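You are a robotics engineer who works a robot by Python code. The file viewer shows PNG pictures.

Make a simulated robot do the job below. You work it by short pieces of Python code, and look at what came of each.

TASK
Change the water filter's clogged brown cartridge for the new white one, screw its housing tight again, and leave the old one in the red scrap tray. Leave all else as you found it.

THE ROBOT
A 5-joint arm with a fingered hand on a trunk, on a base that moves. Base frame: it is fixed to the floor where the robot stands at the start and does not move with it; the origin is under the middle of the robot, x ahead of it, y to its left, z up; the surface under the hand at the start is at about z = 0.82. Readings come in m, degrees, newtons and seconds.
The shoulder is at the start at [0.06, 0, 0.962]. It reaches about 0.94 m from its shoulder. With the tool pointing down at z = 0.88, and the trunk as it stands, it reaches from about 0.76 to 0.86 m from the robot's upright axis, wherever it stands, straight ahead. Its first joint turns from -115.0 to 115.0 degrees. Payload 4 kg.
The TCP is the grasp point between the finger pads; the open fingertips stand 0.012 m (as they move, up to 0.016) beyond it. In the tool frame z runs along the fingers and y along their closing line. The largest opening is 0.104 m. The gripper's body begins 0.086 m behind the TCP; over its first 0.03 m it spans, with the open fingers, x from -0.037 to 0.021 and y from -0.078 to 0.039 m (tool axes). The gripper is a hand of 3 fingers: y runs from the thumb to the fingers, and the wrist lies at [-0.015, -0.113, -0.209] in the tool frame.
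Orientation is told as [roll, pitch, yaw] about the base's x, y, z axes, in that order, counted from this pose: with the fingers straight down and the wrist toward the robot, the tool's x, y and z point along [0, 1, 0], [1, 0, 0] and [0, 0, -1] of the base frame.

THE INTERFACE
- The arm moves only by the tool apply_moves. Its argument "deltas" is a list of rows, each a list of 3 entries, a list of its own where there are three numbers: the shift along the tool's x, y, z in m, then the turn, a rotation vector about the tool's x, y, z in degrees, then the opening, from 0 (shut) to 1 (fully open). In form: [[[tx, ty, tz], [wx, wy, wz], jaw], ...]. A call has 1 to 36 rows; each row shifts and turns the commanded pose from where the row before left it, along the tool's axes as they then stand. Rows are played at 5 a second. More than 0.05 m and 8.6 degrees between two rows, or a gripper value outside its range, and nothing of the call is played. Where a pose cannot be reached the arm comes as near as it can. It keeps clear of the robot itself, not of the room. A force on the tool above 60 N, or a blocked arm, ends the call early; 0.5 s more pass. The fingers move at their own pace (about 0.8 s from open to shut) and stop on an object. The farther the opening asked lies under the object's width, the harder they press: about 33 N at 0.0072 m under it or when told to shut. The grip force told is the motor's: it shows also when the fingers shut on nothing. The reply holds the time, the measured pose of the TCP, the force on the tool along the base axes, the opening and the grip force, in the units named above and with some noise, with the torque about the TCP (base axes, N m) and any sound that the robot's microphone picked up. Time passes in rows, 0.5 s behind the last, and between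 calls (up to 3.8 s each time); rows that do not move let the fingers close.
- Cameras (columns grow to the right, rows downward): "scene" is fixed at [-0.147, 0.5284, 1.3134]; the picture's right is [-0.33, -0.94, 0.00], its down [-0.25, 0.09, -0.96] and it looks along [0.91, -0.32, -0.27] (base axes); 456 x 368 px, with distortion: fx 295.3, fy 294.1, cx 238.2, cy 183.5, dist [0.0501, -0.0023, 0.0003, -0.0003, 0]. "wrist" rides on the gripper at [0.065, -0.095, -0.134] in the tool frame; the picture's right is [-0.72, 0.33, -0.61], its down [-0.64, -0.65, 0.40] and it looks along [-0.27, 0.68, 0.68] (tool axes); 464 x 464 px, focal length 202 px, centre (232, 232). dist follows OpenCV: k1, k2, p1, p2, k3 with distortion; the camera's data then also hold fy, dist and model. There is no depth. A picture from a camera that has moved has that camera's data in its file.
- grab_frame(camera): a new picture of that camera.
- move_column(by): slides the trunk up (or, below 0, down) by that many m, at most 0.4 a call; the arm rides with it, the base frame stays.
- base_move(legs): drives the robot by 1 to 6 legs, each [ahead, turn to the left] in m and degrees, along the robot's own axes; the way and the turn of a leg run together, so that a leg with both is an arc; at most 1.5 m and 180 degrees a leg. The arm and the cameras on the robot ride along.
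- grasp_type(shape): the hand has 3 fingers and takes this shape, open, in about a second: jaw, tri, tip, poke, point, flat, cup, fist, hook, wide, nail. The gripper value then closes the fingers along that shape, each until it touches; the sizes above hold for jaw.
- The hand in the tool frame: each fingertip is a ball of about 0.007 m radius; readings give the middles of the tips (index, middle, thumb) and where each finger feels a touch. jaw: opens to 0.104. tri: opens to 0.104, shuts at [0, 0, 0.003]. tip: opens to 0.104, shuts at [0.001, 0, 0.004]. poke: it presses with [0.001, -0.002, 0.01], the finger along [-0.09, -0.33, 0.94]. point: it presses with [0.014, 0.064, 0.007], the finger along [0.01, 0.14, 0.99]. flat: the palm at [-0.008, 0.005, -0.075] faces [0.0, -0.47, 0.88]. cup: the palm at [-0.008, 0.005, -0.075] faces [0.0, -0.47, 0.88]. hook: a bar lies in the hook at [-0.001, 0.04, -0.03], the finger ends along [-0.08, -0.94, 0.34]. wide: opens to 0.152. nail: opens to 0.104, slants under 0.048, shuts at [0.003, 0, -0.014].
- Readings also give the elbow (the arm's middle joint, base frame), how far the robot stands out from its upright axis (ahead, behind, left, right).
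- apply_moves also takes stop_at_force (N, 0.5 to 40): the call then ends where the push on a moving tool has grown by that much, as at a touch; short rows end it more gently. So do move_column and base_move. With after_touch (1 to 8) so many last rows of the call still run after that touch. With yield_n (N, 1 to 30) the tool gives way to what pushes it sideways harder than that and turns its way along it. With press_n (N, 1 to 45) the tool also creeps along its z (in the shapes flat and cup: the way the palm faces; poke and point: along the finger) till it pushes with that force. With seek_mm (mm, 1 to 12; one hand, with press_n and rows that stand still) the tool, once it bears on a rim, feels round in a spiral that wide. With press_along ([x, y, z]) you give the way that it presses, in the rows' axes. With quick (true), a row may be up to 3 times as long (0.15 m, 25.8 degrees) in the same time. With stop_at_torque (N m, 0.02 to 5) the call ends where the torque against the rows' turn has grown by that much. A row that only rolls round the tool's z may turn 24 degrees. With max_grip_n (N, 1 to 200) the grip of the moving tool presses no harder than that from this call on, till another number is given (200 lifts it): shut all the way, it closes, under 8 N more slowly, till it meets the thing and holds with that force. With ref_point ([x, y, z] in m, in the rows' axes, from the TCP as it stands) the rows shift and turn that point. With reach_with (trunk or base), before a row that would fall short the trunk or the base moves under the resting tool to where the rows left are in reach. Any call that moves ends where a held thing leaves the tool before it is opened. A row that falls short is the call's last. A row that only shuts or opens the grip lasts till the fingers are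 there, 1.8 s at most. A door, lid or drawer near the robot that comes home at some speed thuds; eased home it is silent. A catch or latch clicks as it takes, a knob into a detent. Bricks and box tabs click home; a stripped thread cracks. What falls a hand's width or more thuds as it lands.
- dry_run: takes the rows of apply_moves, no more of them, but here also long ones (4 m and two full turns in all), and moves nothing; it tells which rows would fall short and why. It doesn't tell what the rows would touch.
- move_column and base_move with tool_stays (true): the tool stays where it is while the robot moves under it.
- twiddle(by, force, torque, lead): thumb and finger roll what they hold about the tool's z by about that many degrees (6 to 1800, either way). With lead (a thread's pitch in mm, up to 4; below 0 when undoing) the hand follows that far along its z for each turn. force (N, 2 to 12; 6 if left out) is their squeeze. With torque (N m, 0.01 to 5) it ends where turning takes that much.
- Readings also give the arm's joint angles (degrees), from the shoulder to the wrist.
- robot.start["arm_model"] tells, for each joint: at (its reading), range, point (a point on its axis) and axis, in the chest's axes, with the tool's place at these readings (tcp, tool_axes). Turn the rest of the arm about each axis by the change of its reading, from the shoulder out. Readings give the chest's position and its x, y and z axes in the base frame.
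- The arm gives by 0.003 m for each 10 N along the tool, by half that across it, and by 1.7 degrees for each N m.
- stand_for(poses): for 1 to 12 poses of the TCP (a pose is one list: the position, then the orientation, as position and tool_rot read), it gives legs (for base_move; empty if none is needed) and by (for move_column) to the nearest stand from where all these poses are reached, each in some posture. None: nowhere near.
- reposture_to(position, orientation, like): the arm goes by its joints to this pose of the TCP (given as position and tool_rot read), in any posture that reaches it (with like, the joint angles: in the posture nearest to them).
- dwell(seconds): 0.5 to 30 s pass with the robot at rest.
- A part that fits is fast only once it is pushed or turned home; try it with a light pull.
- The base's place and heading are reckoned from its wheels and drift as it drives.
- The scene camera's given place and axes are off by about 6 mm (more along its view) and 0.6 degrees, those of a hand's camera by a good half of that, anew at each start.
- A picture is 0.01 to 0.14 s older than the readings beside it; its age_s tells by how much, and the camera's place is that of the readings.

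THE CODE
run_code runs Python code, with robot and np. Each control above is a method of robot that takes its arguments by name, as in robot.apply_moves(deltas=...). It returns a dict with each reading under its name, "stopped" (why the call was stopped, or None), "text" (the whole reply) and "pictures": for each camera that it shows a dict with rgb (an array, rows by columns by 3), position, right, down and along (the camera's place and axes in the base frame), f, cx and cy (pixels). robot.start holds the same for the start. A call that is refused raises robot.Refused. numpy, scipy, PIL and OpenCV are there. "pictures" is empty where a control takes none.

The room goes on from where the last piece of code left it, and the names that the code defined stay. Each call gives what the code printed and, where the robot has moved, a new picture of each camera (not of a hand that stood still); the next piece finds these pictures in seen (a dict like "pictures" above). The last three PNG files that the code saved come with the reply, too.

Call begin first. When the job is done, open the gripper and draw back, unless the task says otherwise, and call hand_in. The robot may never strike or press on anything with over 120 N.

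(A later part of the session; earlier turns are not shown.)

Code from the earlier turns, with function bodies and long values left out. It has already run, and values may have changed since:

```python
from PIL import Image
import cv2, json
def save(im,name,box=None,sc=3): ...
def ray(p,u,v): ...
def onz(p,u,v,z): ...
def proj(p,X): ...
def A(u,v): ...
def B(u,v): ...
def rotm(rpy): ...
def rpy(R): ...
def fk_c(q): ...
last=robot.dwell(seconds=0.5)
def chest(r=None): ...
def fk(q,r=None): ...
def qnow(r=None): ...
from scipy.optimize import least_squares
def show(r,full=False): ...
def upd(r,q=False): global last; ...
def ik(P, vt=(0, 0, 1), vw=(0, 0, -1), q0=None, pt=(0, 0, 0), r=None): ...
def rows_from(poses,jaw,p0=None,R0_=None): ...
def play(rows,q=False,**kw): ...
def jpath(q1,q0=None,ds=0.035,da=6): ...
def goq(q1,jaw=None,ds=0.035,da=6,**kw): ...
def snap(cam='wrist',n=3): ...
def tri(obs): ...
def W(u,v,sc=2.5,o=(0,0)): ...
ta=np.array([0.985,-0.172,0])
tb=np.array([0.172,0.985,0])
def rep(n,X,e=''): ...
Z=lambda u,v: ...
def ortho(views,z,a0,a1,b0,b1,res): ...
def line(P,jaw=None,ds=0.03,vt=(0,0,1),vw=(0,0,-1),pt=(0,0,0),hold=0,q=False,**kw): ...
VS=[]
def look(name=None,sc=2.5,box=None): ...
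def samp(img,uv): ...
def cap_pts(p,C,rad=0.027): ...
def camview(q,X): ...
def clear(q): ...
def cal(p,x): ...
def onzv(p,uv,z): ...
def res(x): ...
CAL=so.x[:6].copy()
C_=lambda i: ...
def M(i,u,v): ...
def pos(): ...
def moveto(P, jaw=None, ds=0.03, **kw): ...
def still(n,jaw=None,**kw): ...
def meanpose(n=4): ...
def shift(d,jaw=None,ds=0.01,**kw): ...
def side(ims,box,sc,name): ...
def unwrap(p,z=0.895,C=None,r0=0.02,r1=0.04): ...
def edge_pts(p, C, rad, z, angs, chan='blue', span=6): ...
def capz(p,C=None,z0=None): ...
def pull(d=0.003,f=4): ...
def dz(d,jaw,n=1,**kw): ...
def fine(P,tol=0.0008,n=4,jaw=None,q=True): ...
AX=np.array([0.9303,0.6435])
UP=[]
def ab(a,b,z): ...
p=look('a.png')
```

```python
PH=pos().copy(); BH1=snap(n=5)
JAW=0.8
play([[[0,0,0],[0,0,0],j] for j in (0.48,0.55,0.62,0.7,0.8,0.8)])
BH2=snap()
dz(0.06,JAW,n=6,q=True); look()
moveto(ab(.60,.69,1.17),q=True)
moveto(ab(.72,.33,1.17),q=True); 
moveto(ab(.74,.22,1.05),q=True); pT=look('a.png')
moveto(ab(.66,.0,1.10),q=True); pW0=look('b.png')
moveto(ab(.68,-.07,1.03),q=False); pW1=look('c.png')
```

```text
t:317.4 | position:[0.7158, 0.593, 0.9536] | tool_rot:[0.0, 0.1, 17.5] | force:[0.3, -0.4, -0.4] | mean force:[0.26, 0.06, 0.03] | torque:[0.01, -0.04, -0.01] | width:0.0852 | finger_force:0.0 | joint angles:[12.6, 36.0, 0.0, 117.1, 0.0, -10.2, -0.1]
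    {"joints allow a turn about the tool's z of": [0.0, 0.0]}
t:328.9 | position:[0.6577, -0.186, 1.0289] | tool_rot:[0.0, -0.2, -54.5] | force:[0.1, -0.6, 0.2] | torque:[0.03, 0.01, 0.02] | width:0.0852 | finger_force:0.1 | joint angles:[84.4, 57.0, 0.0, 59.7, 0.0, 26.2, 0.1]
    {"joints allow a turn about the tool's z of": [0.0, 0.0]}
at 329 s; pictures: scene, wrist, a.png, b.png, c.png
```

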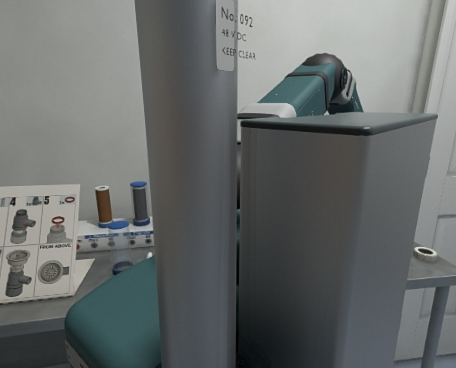

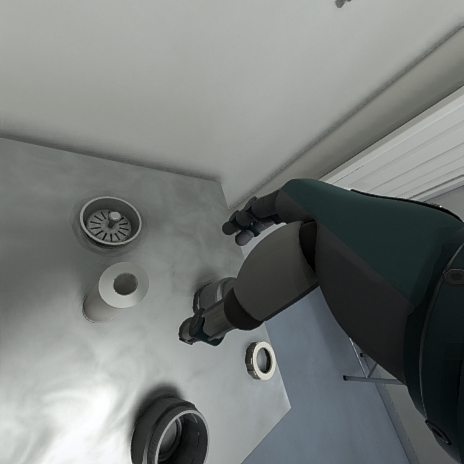

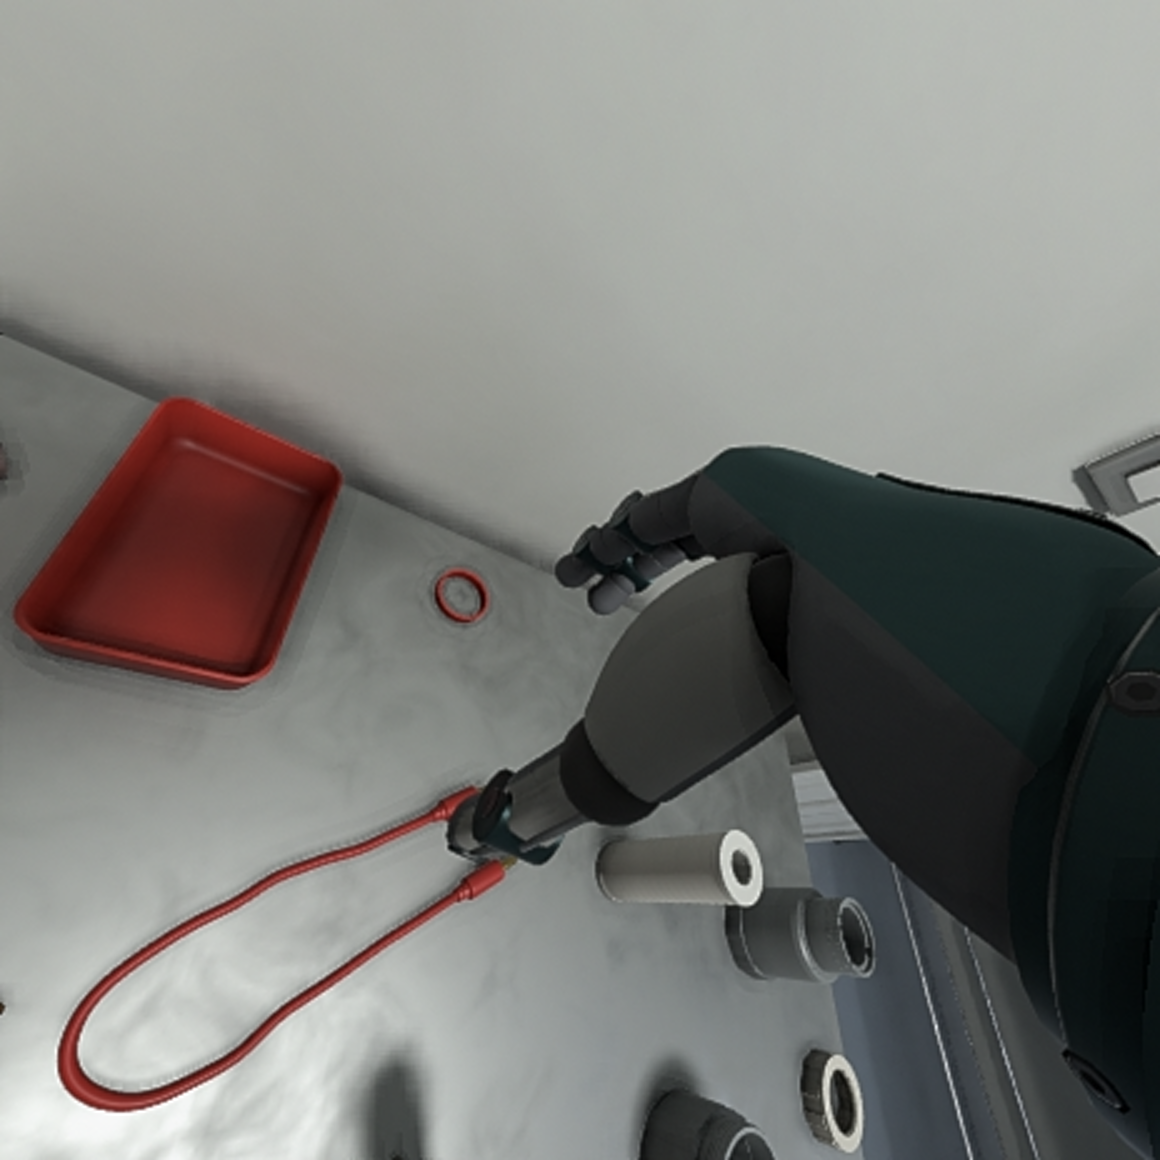

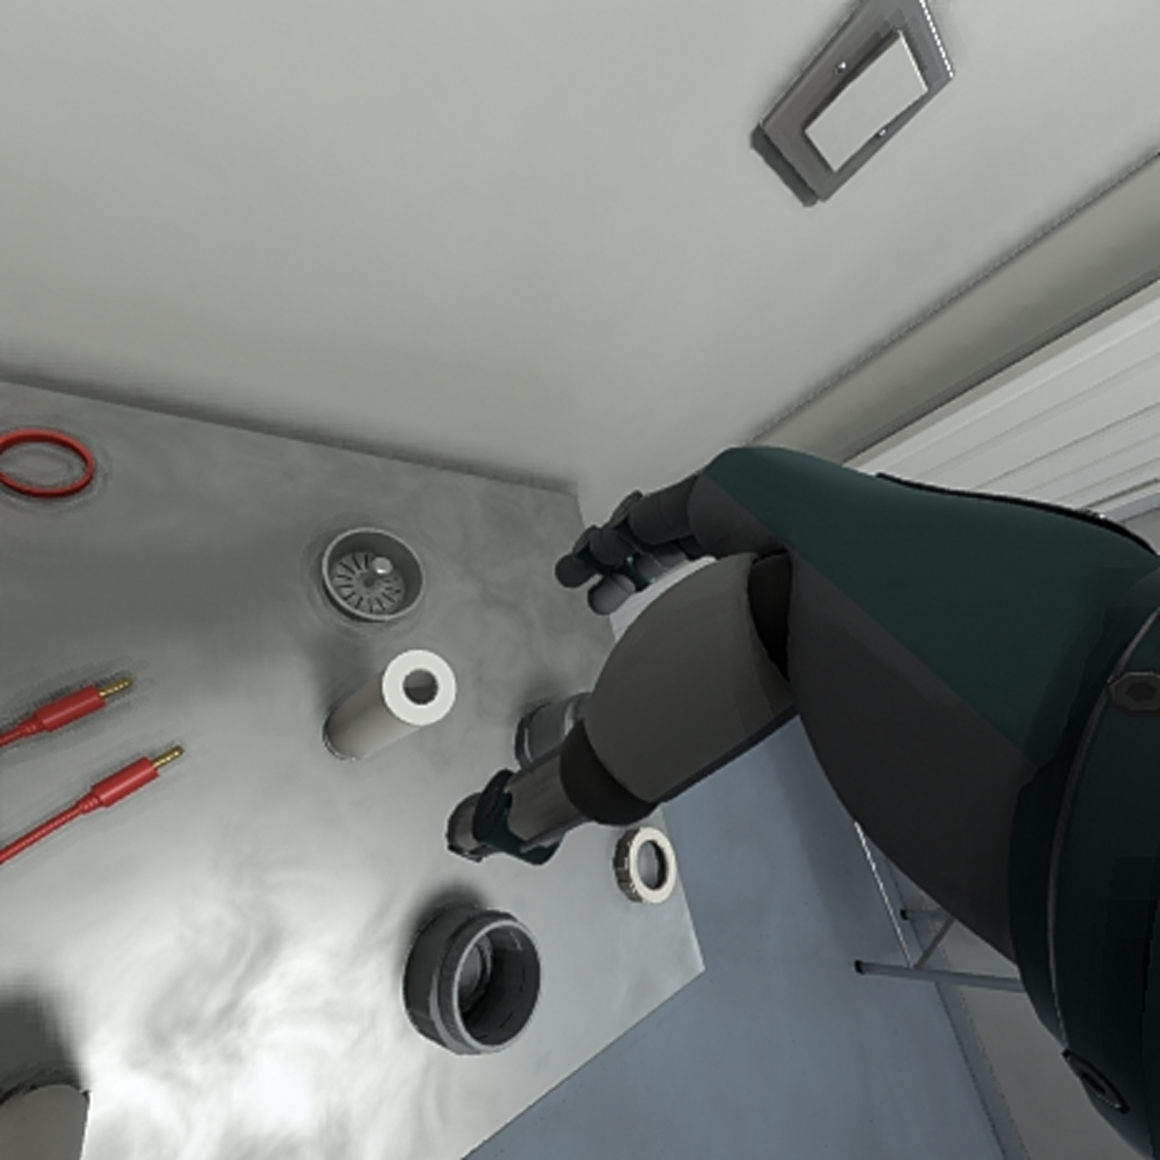

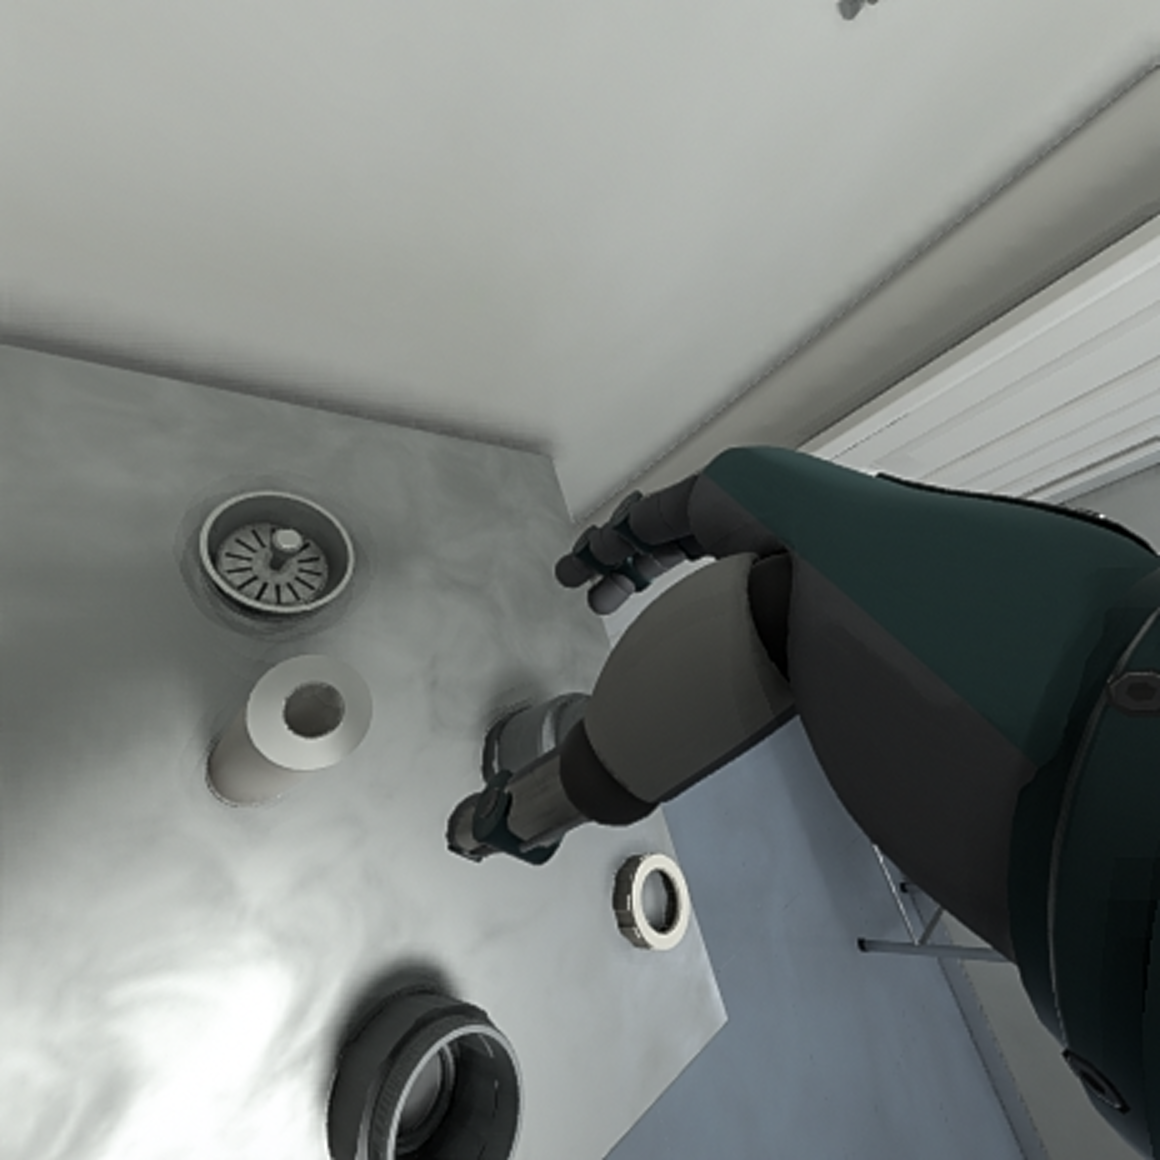

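```python
c=lambda p:cal(p,CAL)
rep('white top',*tri([(c(pT),W(741,868)),(c(pW0),W(420,687)),(c(pW1),W(313,711))]))
WT=tri([(c(pT),W(741,868)),(c(pW0),W(420,687)),(c(pW1),W(313,711))])[0]
for p in (pW0,pW1):
    pts=edge_pts(p,WT,.0215,WT[2],np.arange(0,360,8),'lum',4); X=onzv(c(p),pts,WT[2])
    s2=least_squares(lambda y:np.hypot(X[:,0]-y[0],X[:,1]-y[1])-y[2],[WT[0],WT[1],.021],loss='soft_l1',f_scale=.0003); print(s2.x,np.std(s2.fun))
rep('brown top',*tri([(c(VS[-6]),W(724,391)),(c(VS[-5]),W(797,337)),(c(UP[3][0]),W(1255-950,518,5,(90,200)))]))
rep('tap foot',*tri([M(11,733,573),M(8,1196,155)]))
rep('tap top back',*tri([M(11,737,514),M(8,1221,121),M(9,1644,25)]))
rep('tap end',*tri([M(11,766,548),M(8,1236,160),M(9,1668,72)]))
rep('tap top front',*tri([M(11,767,527),M(8,1235,135),M(9,1675,42)]))
o=[ortho([c(pT)],z,.72,1.0,.15,.45,.0005)[0] for z in (.822,.852)]
Image.fromarray(np.hstack(o)).save('a.png')
```

```text
white top [ 0.6829 -0.1376  0.948 ] a,b= 0.696 -0.018 [0.001  0.0012 0.0009]
[ 0.6844 -0.1373  0.022 ] 0.00014696660193650203
[ 0.6836 -0.1389  0.0217] 0.0002293010339275572
brown top [0.9304 0.6433 1.0271] a,b= 0.806 0.794 [0.0004 0.0006 0.0007]
tap foot [0.8494 0.4048 1.0827] a,b= 0.767 0.545 [0.002 0.002]
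tap top back [0.8948 0.3058 1.0533] a,b= 0.829 0.455 [0.0038 0.0043 0.0007]
tap end [0.8289 0.3132 1.0265] a,b= 0.763 0.451 [0.0053 0.0073 0.0022]
tap top front [0.8411 0.3334 1.0897] a,b= 0.771 0.473 [0.0101 0.0078 0.0026]
at 329 s; pictures: a.png
```

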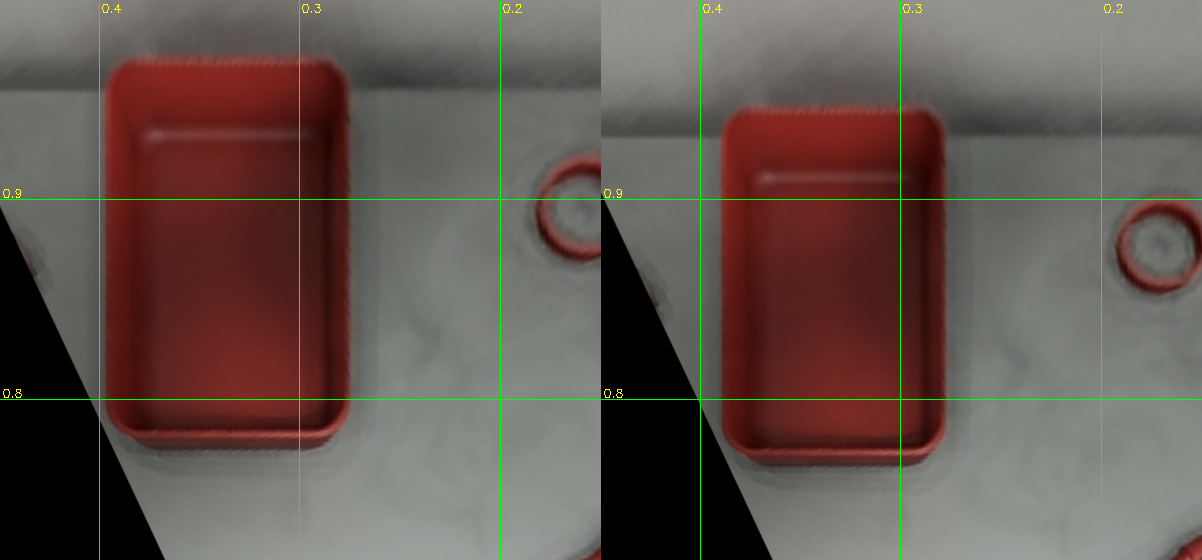

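```python
def overlay(p,polys,box,sc):
    im=cv2.resize(p['rgb'][box[1]:box[3],box[0]:box[2]],None,fx=sc,fy=sc,interpolation=cv2.INTER_CUBIC).copy()
    pc=cal(p,CAL) if 'dist' not in p else p
    for P in polys:
        uv=(proj(pc,np.array(P))-box[:2]+.5)*sc-.5
        cv2.polylines(im,[(uv*16).astype(np.int32)],False,(0,255,0),1,cv2.LINE_AA,4)
    return im
tap=[ab(.83,.455,.885),ab(.83,.455,1.04),ab(.815,.455,1.06),ab(.77,.455,1.06),ab(.755,.455,1.04),ab(.755,.455,1.02)]
ims=[]
for i in (0,5,8,9,11,7):
    u,v=proj(c(VS[i]),ab(.80,.455,.99))[0]; u=int(np.clip(u,60,404));v=int(np.clip(v,60,404))
    ims.append(overlay(VS[i],[tap],np.array([u-60,v-60,u+60,v+60]),4))
Image.fromarray(np.vstack([np.hstack(ims[:3]),np.hstack(ims[3:])])).save('a.png')
```

```text
at 329 s; pictures: a.png
```

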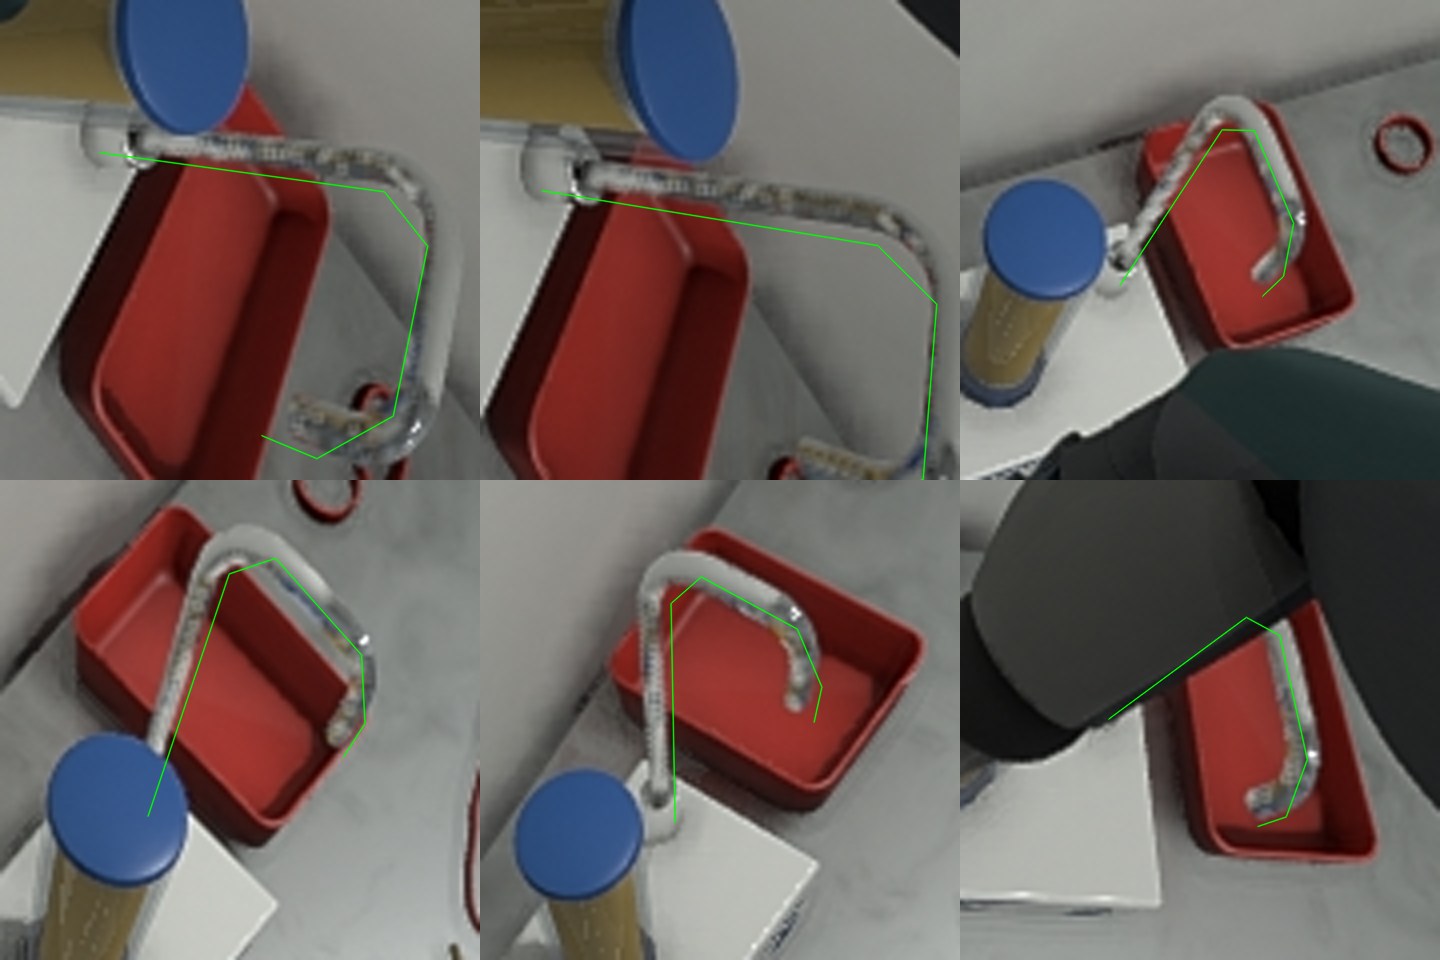

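```python
JAW=0.75
moveto(ab(.68,-.03,1.15),q=True)
moveto(ab(.72,.4,1.17),q=True); moveto([*AX,1.12],q=True); moveto([*AX,1.06],ds=.015,q=True); fine([*AX,1.06]); pB0=look()
r=dz(-0.053,JAW,n=8,stop_at_force=4); fine([*AX,1.007],q=False); pB1=look('a.png',5,(100,200,300,380))
r=still(7,0,max_grip_n=15); print(r['fingertips'])
GB=pos().copy(); GBR=np.array(last['tool_rot']); pB2=look('b.png',5,(100,200,300,380)); SB=snap('scene',8)
```

```text
t:341.2 | position:[0.9311, 0.6427, 1.0057] | tool_rot:[0.2, 0.3, 15.8] | force:[0.0, 0.0, -0.2] | torque:[-0.03, 0.02, 0.0] | width:0.081 | finger_force:0.1 | joint angles:[13.8, 60.1, 0.0, 57.4, 0.0, 25.9, 0.3]
    {"joints allow a turn about the tool's z of": [0.0, 0.0]}
t:343.0 | position:[0.9299, 0.6427, 1.0064] | tool_rot:[-0.2, -0.1, 16.3] | force:[0.1, 0.0, 0.5] | torque:[0.02, -0.01, -0.02] | width:0.081 | finger_force:0.0 | joint angles:[13.8, 59.7, 0.0, 58.4, 0.0, 24.9, -0.3]
    {"joints allow a turn about the tool's z of": [0.0, 0.0]}
t:347.2 | position:[0.9313, 0.6427, 1.0068] | tool_rot:[-0.2, -0.5, 16.4] | force:[2.8, -0.7, 0.4] | mean force:[1.08, 0.33, 0.22] | torque:[0.03, -0.28, -0.03] | width:0.0505 | finger_force:14.8 | joint angles:[13.8, 59.5, 0.0, 58.7, 0.0, 24.2, -0.3]
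    {'touch': [[0.0077, 0.0082, 0.0036], [-0.0075, 0.0069, 0.0049], [0.0026, -0.0382, -0.021]], "joints allow a turn about the tool's z of": [0.0, 0.0]}
[[0.0079, 0.0122, 0.0037], [-0.0092, 0.0112, 0.0038], [0.0009, -0.0448, 0.0054]]
at 347 s; pictures: scene, wrist, a.png, b.png
```

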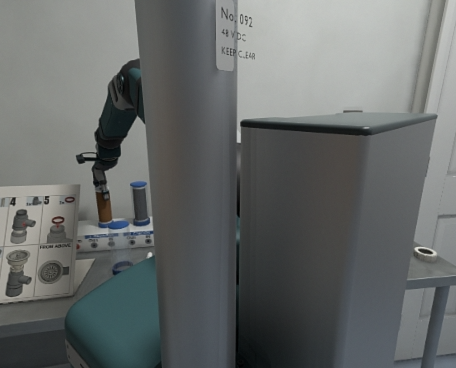

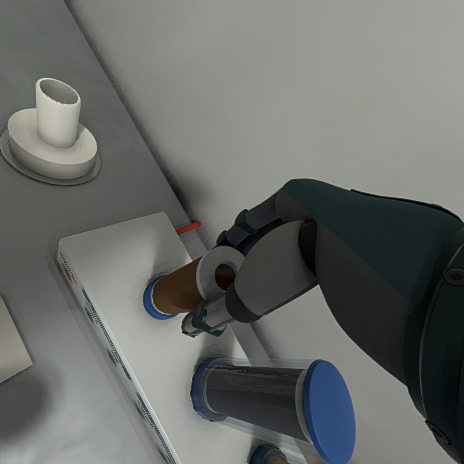

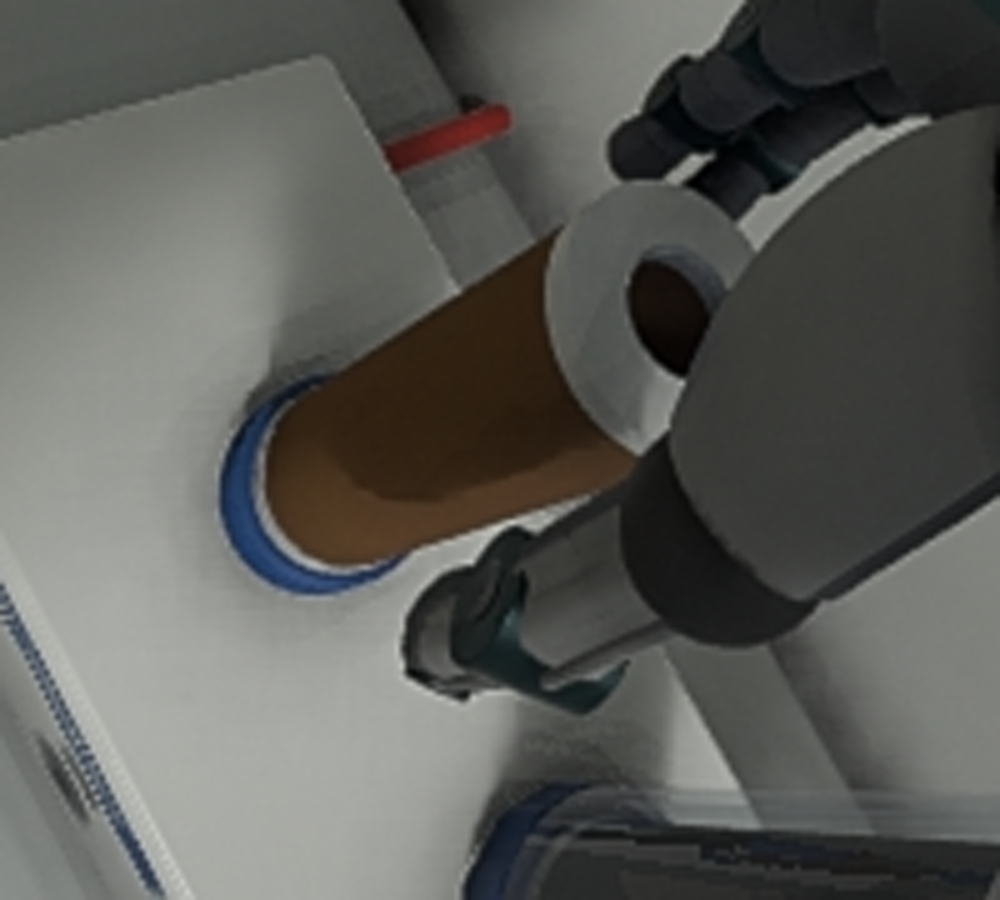

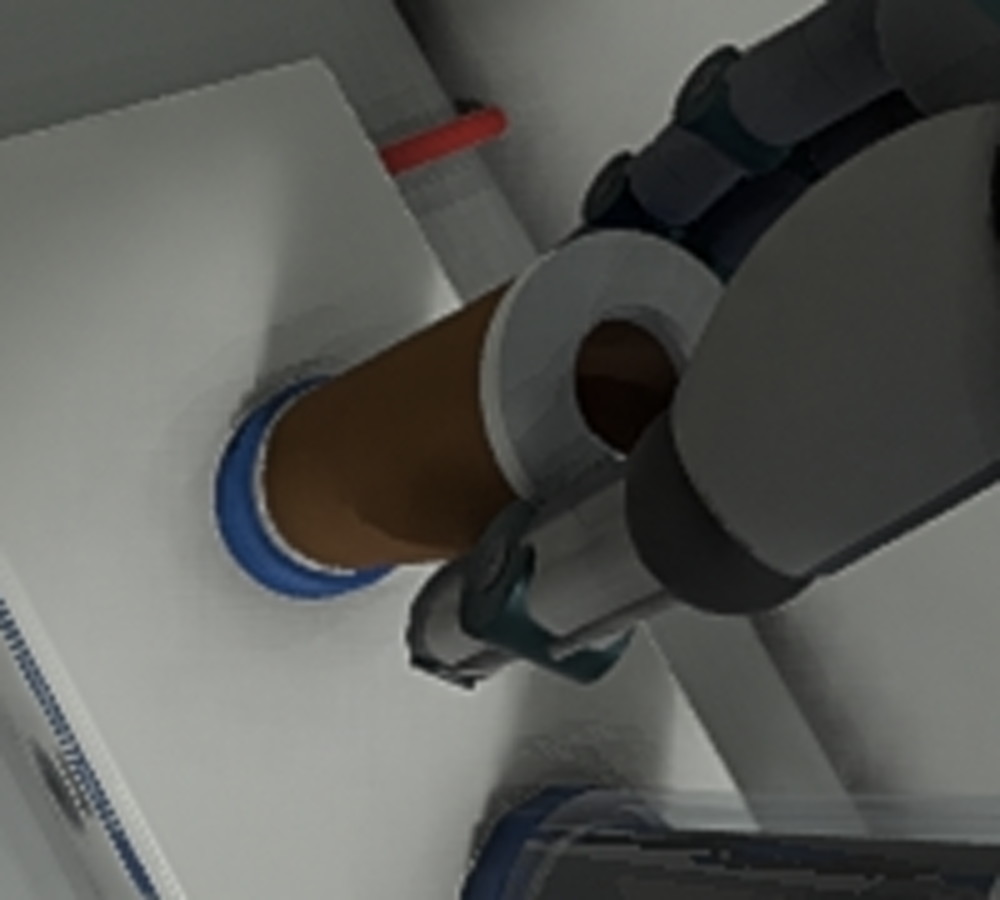

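```python
r=play([[[0,0,0],[0,0,0],j] for j in (0.3,0.36,0.42,0.48,0.54,0.6,0.68,0.75,0.75)]); print(r['fingertips'])
pB3=look('a.png',5,(100,200,300,380))
side([SB,snap('scene',8)],(80,150,155,240),10,'b.png')
```

```text
t:350.4 | position:[0.931, 0.6426, 1.0066] | tool_rot:[-0.2, -0.1, 16.4] | force:[0.2, -0.3, 0.8] | mean force:[0.92, 0.33, 0.03] | torque:[-0.02, -0.01, -0.02] | width:0.0783 | finger_force:0.1 | joint angles:[13.8, 59.8, 0.0, 58.1, 0.0, 25.0, -0.3]
    {"joints allow a turn about the tool's z of": [0.0, 0.0]}
[[0.0086, 0.0453, 0.0048], [-0.0085, 0.0455, 0.0036], [-0.0002, -0.0472, 0.0028]]
at 350 s; pictures: scene, wrist, a.png, b.png
```

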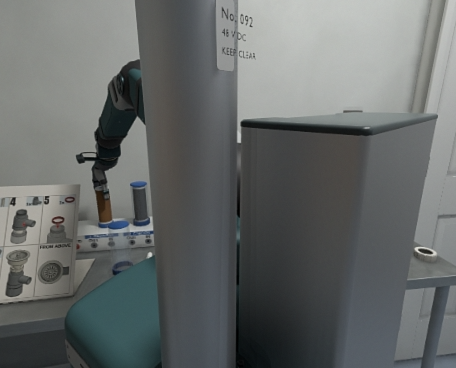

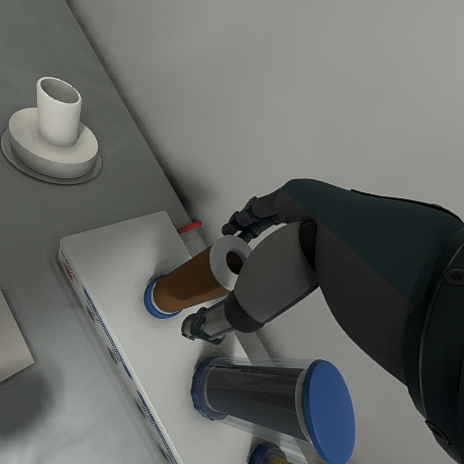

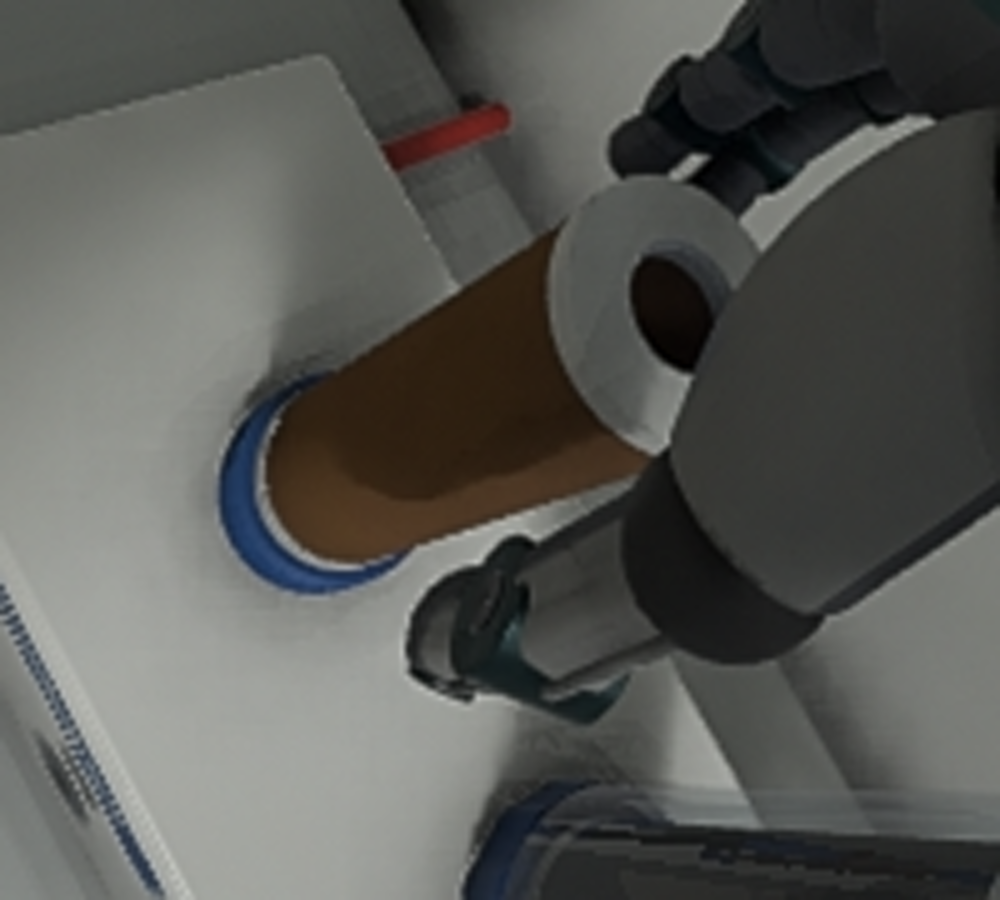

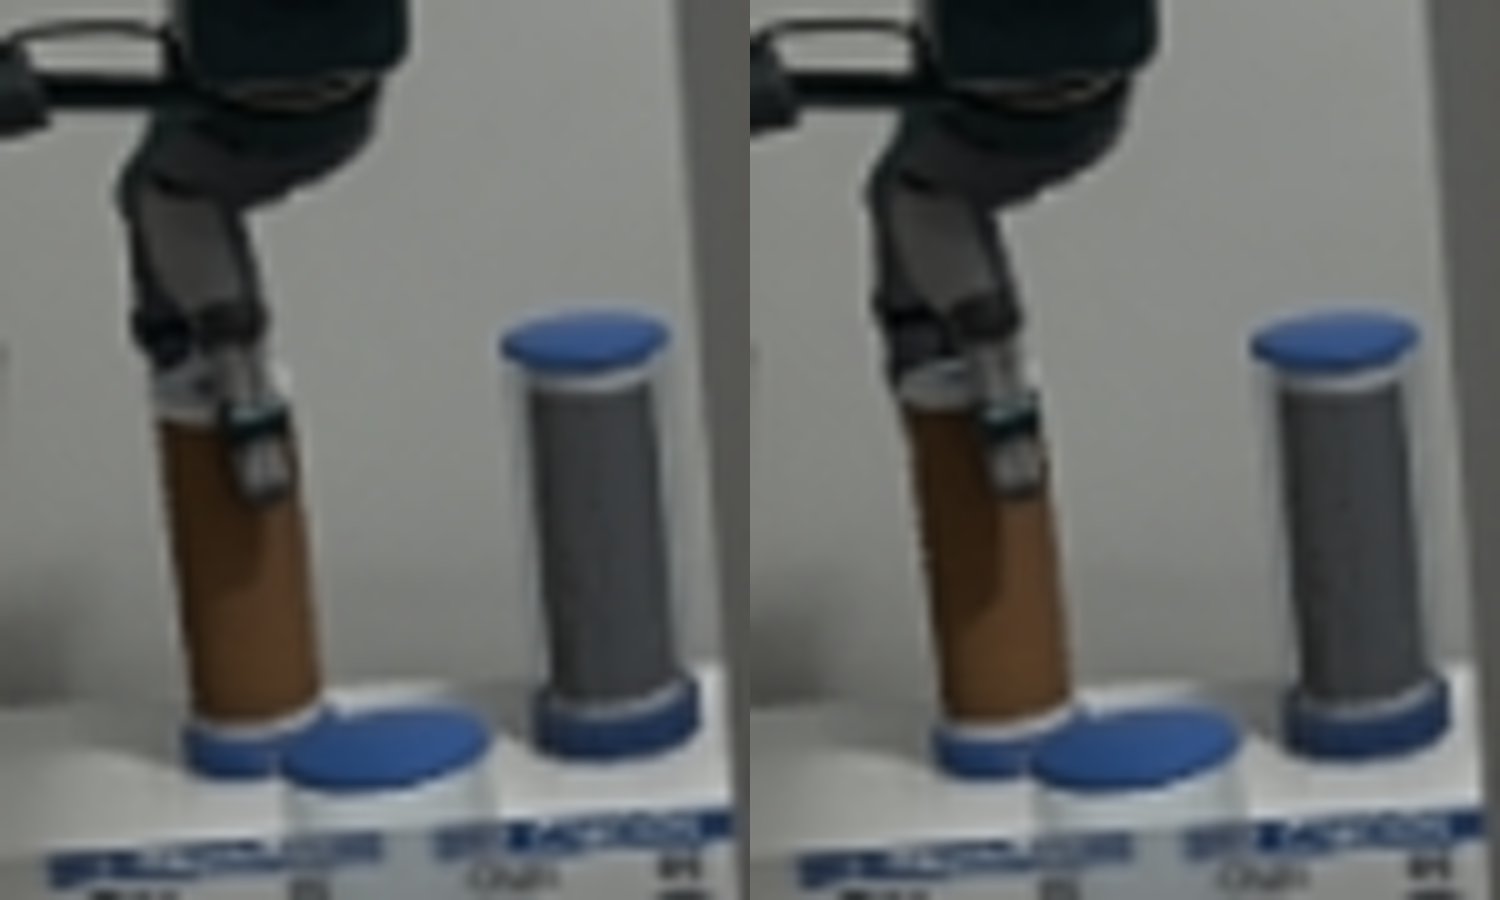

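```python
dz(0.013,0.75,n=2)
for j in (0.55,0.46,0.41,0.36):
    r=still(3,j,q=True); print(j,r['fingertips'],r.get('touch'),r['finger_force'],r['mean force'],r['torque'])
r=still(5,0,max_grip_n=12); print(r['fingertips'])
GB=pos().copy(); GBR=np.array(last['tool_rot']); pB2=look('b.png',5,(100,200,300,380))
```

```text
t:351.2 | position:[0.9294, 0.6435, 1.0202] | tool_rot:[-0.1, -0.1, 16.4] | force:[-0.4, 0.3, 0.3] | torque:[0.0, 0.01, 0.01] | width:0.0783 | finger_force:0.1 | joint angles:[13.8, 58.6, 0.0, 58.1, 0.0, 26.3, -0.2]
    {"joints allow a turn about the tool's z of": [0.0, 0.0]}
0.55 [[0.0087, 0.0355, 0.0036], [-0.0073, 0.0346, 0.0041], [-0.0002, -0.037, 0.0035]] None 0.1 [-0.06, -0.15, 0.13] [0.05, 0.0, -0.03]
0.46 [[0.0082, 0.0308, 0.0038], [-0.0075, 0.0314, 0.0031], [0.0003, -0.0309, 0.0029]] None 0.1 [-0.1, -0.02, 0.0] [0.02, 0.02, -0.01]
0.41 [[0.0091, 0.0294, 0.0042], [-0.0079, 0.0287, 0.0039], [-0.0002, -0.0301, 0.0027]] None 0.1 [0.17, -0.1, -0.32] [0.02, -0.04, 0.02]
0.36 [[0.009, 0.0253, 0.0043], [-0.0095, 0.0262, 0.0037], [-0.0002, -0.0275, 0.0025]] [[0.0078, 0.0199, 0.0039], [-0.0069, 0.0205, 0.0035], [-0.0009, -0.0205, 0.0025]] 2.4 [-0.25, -0.14, 0.09] [-0.01, 0.03, -0.02]
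t:357.9 | position:[0.9294, 0.6435, 1.02] | tool_rot:[-0.1, -0.1, 16.4] | force:[0.5, 0.2, 0.1] | mean force:[-0.12, 0.24, 0.16] | torque:[0.0, 0.01, 0.01] | width:0.0344 | finger_force:12.1 | joint angles:[13.8, 58.6, 0.0, 58.1, 0.0, 26.2, -0.2]
    {'touch': [[0.0079, 0.021, 0.0043], [-0.0073, 0.0217, 0.0043], [0.0006, -0.0199, 0.0029]], "joints allow a turn about the tool's z of": [0.0, 0.0]}
[[0.009, 0.0245, 0.0037], [-0.0086, 0.0253, 0.0041], [-0.0002, -0.0246, 0.0028]]
at 358 s; pictures: scene, wrist, b.png
```

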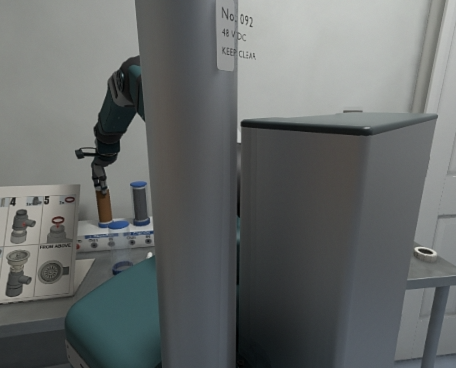

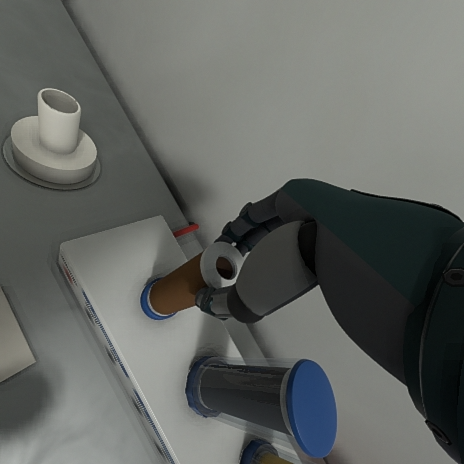

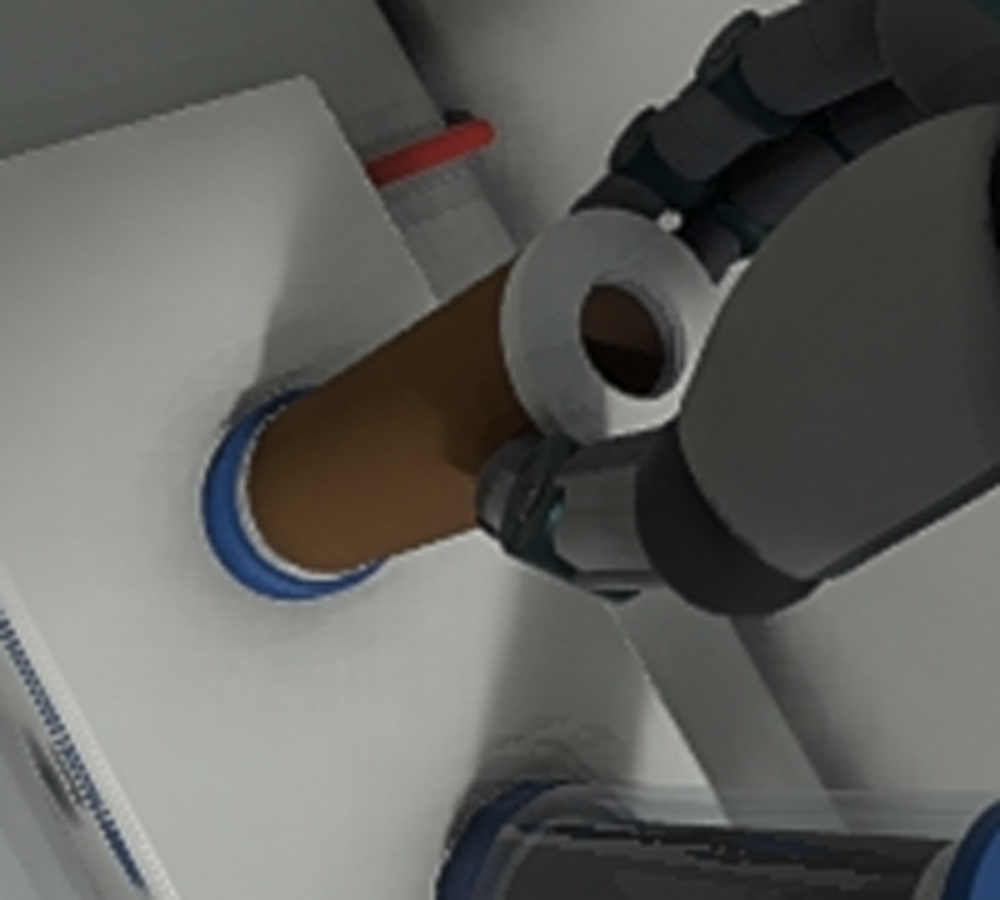

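```python
JAW=0.0
UB=[]
for d in (0.012,0.018,0.03):
    r=dz(d,0,n=int(d/0.003),stop_at_force=5); UB.append((snap(),snap('scene',6),pos()))
    if r['stopped']: break
side([u[1] for u in UB],(80,150,130,240),10,'b.png'); side([u[0] for u in UB],(110,230,260,350),4,'a.png')
```

```text
t:359.2 | position:[0.9285, 0.6435, 1.0312] | tool_rot:[-0.1, -0.1, 16.4] | force:[0.1, -0.3, -1.4] | torque:[-0.01, -0.04, -0.01] | width:0.0342 | finger_force:12.0 | joint angles:[13.8, 57.3, 0.0, 58.5, 0.0, 27.1, -0.2]
    {'touch': [[0.0078, 0.0215, 0.0037], [-0.007, 0.0215, 0.0041], [0.0002, -0.02, 0.0029]], "joints allow a turn about the tool's z of": [0.0, 0.0]}
t:360.7 | position:[0.9303, 0.6431, 1.0503] | tool_rot:[-0.1, -0.1, 16.4] | force:[0.7, 0.8, -0.5] | torque:[-0.03, -0.01, 0.02] | width:0.0342 | finger_force:11.6 | joint angles:[13.8, 56.4, 0.0, 57.0, 0.0, 29.5, -0.2]
    {'touch': [[0.0075, 0.0211, 0.0046], [-0.0072, 0.0202, 0.0032], [-0.0004, -0.02, 0.0033]], "joints allow a turn about the tool's z of": [0.0, 0.0]}
t:363.2 | position:[0.9303, 0.6419, 1.079] | tool_rot:[-0.2, -0.1, 16.4] | force:[-0.1, -0.5, -1.3] | torque:[0.02, 0.01, -0.04] | width:0.0354 | finger_force:12.1 | joint angles:[13.9, 54.5, 0.0, 55.7, 0.0, 32.7, -0.3]
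    {'touch': [[0.0072, 0.0214, 0.0039], [-0.0078, 0.0215, 0.004], [0.0001, -0.02, 0.0029]], "joints allow a turn about the tool's z of": [0.0, 0.0]}
at 363 s; pictures: scene, wrist, b.png, a.png
```

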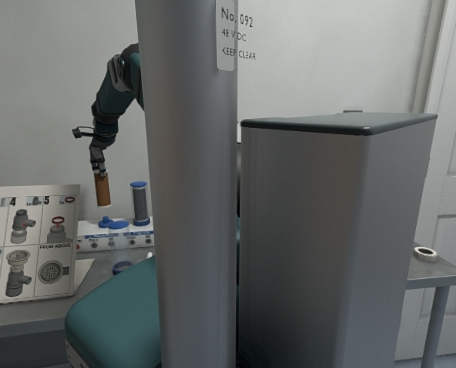

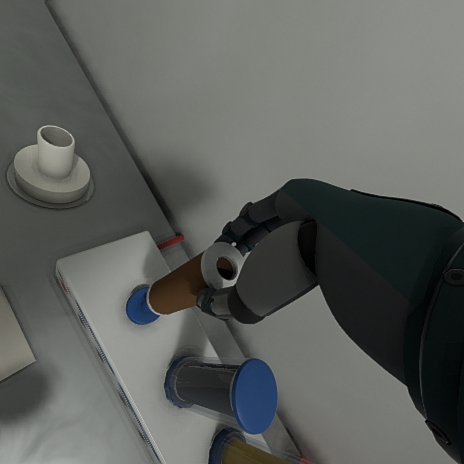

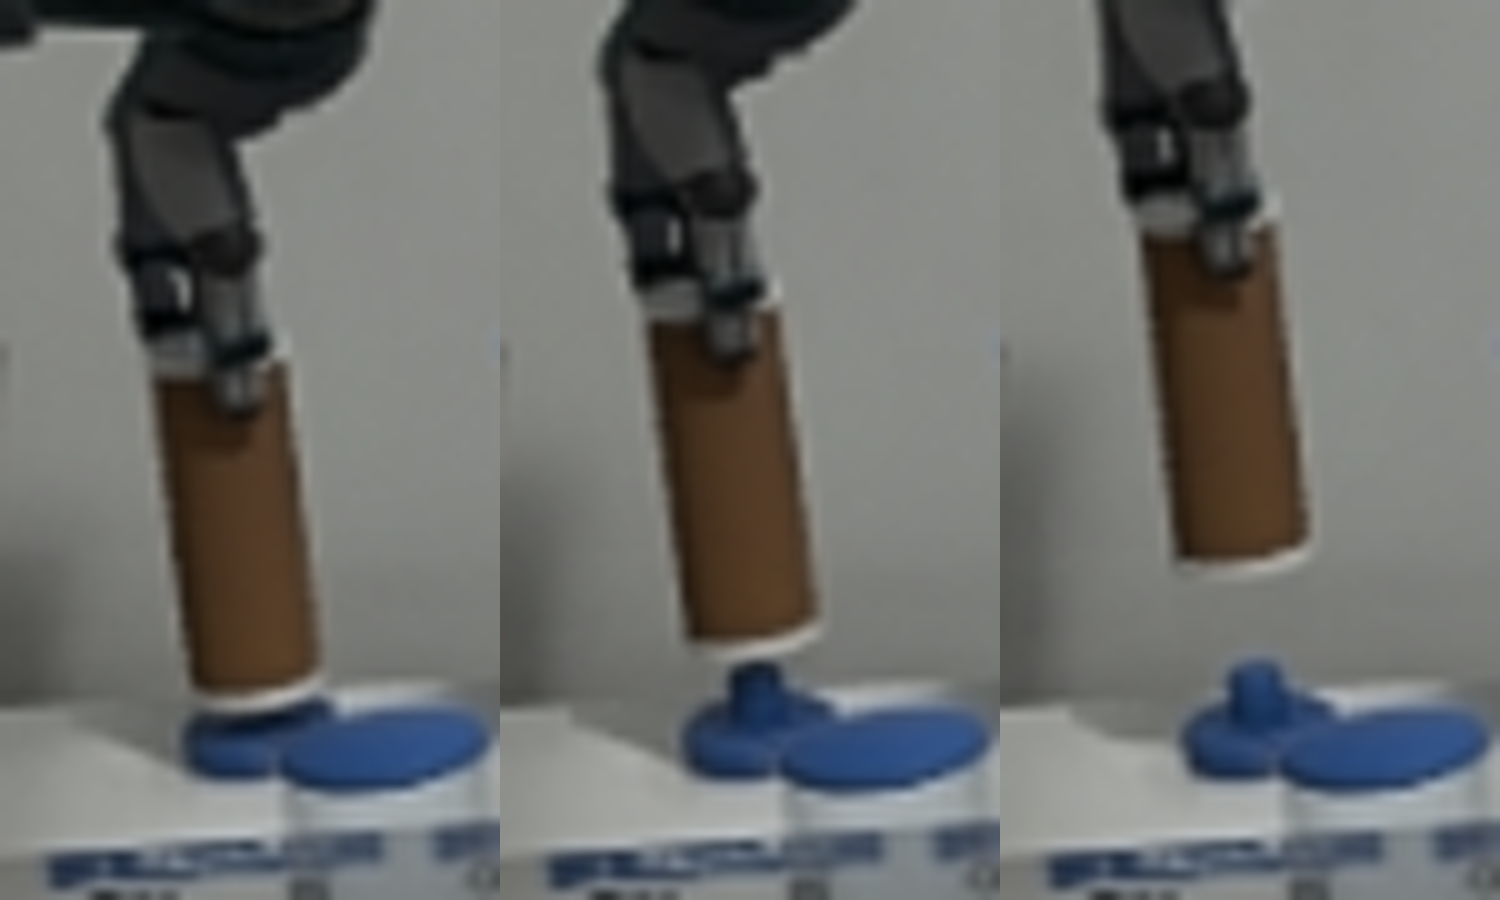

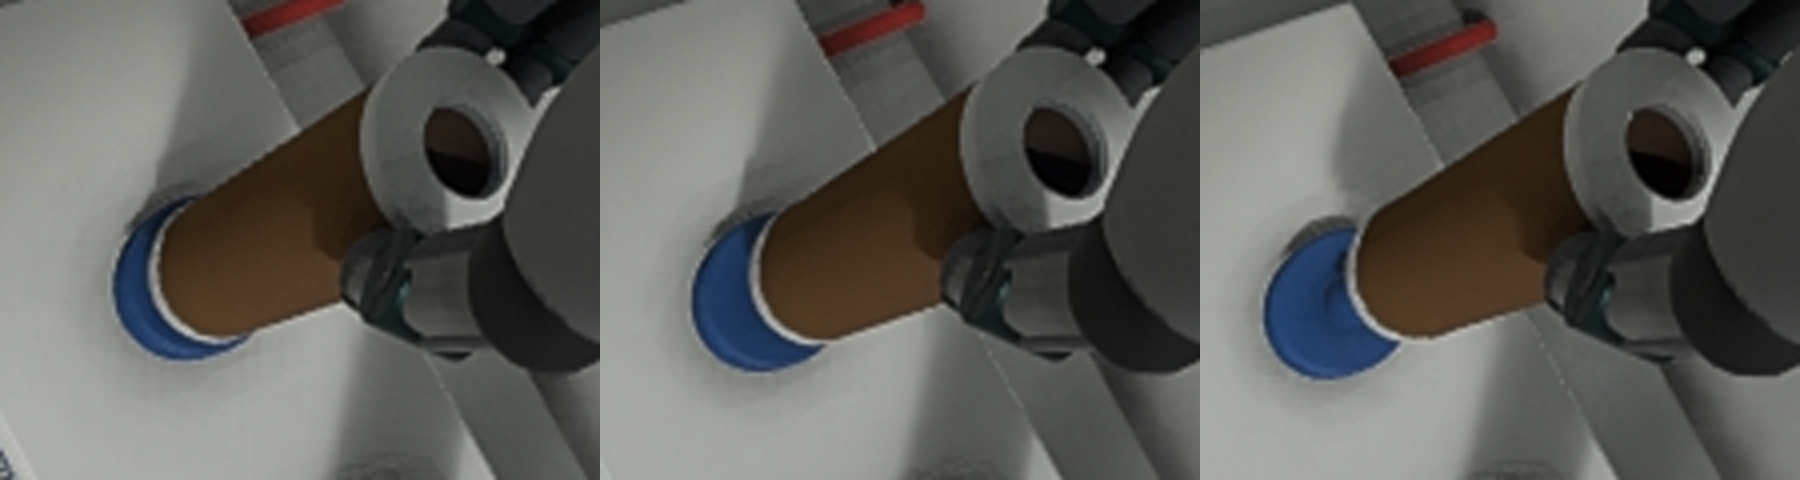

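```python
moveto([*AX,1.14],ds=.015,q=True)
moveto(ab(.76,.76,1.21),ds=.02,q=True)
moveto(ab(.70,.55,1.21),ds=.025,q=True)
moveto(ab(.74,.32,1.20),ds=.025,q=True)
moveto(ab(.85,.322,1.12),ds=.02,q=True)
r=moveto(ab(.85,.322,1.0),ds=.015,stop_at_force=5)
p=look('a.png')
ci=lambda C,z,rad:[np.array([C[0]+rad*np.cos(t),C[1]+rad*np.sin(t),z]) for t in np.linspace(0,2*np.pi,40)]
Image.fromarray(overlay(p,[ci(pos(),.823,.022)],np.array([60,200,280,400]),5)).save('b.png')
```

```text
t:378.1 | position:[0.8912, 0.1681, 0.998] | tool_rot:[-0.2, -0.4, -20.9] | force:[-0.1, -0.4, -0.4] | torque:[0.01, 0.0, -0.05] | width:0.0369 | finger_force:11.7 | joint angles:[51.1, 54.6, 0.0, 69.6, 0.0, 18.4, -0.4]
    {'touch': [[0.0082, 0.021, 0.0036], [-0.0073, 0.0212, 0.0035], [-0.0004, -0.0201, 0.0024]], "joints allow a turn about the tool's z of": [0.0, 0.0]}
at 378 s; pictures: scene, wrist, a.png, b.png
```

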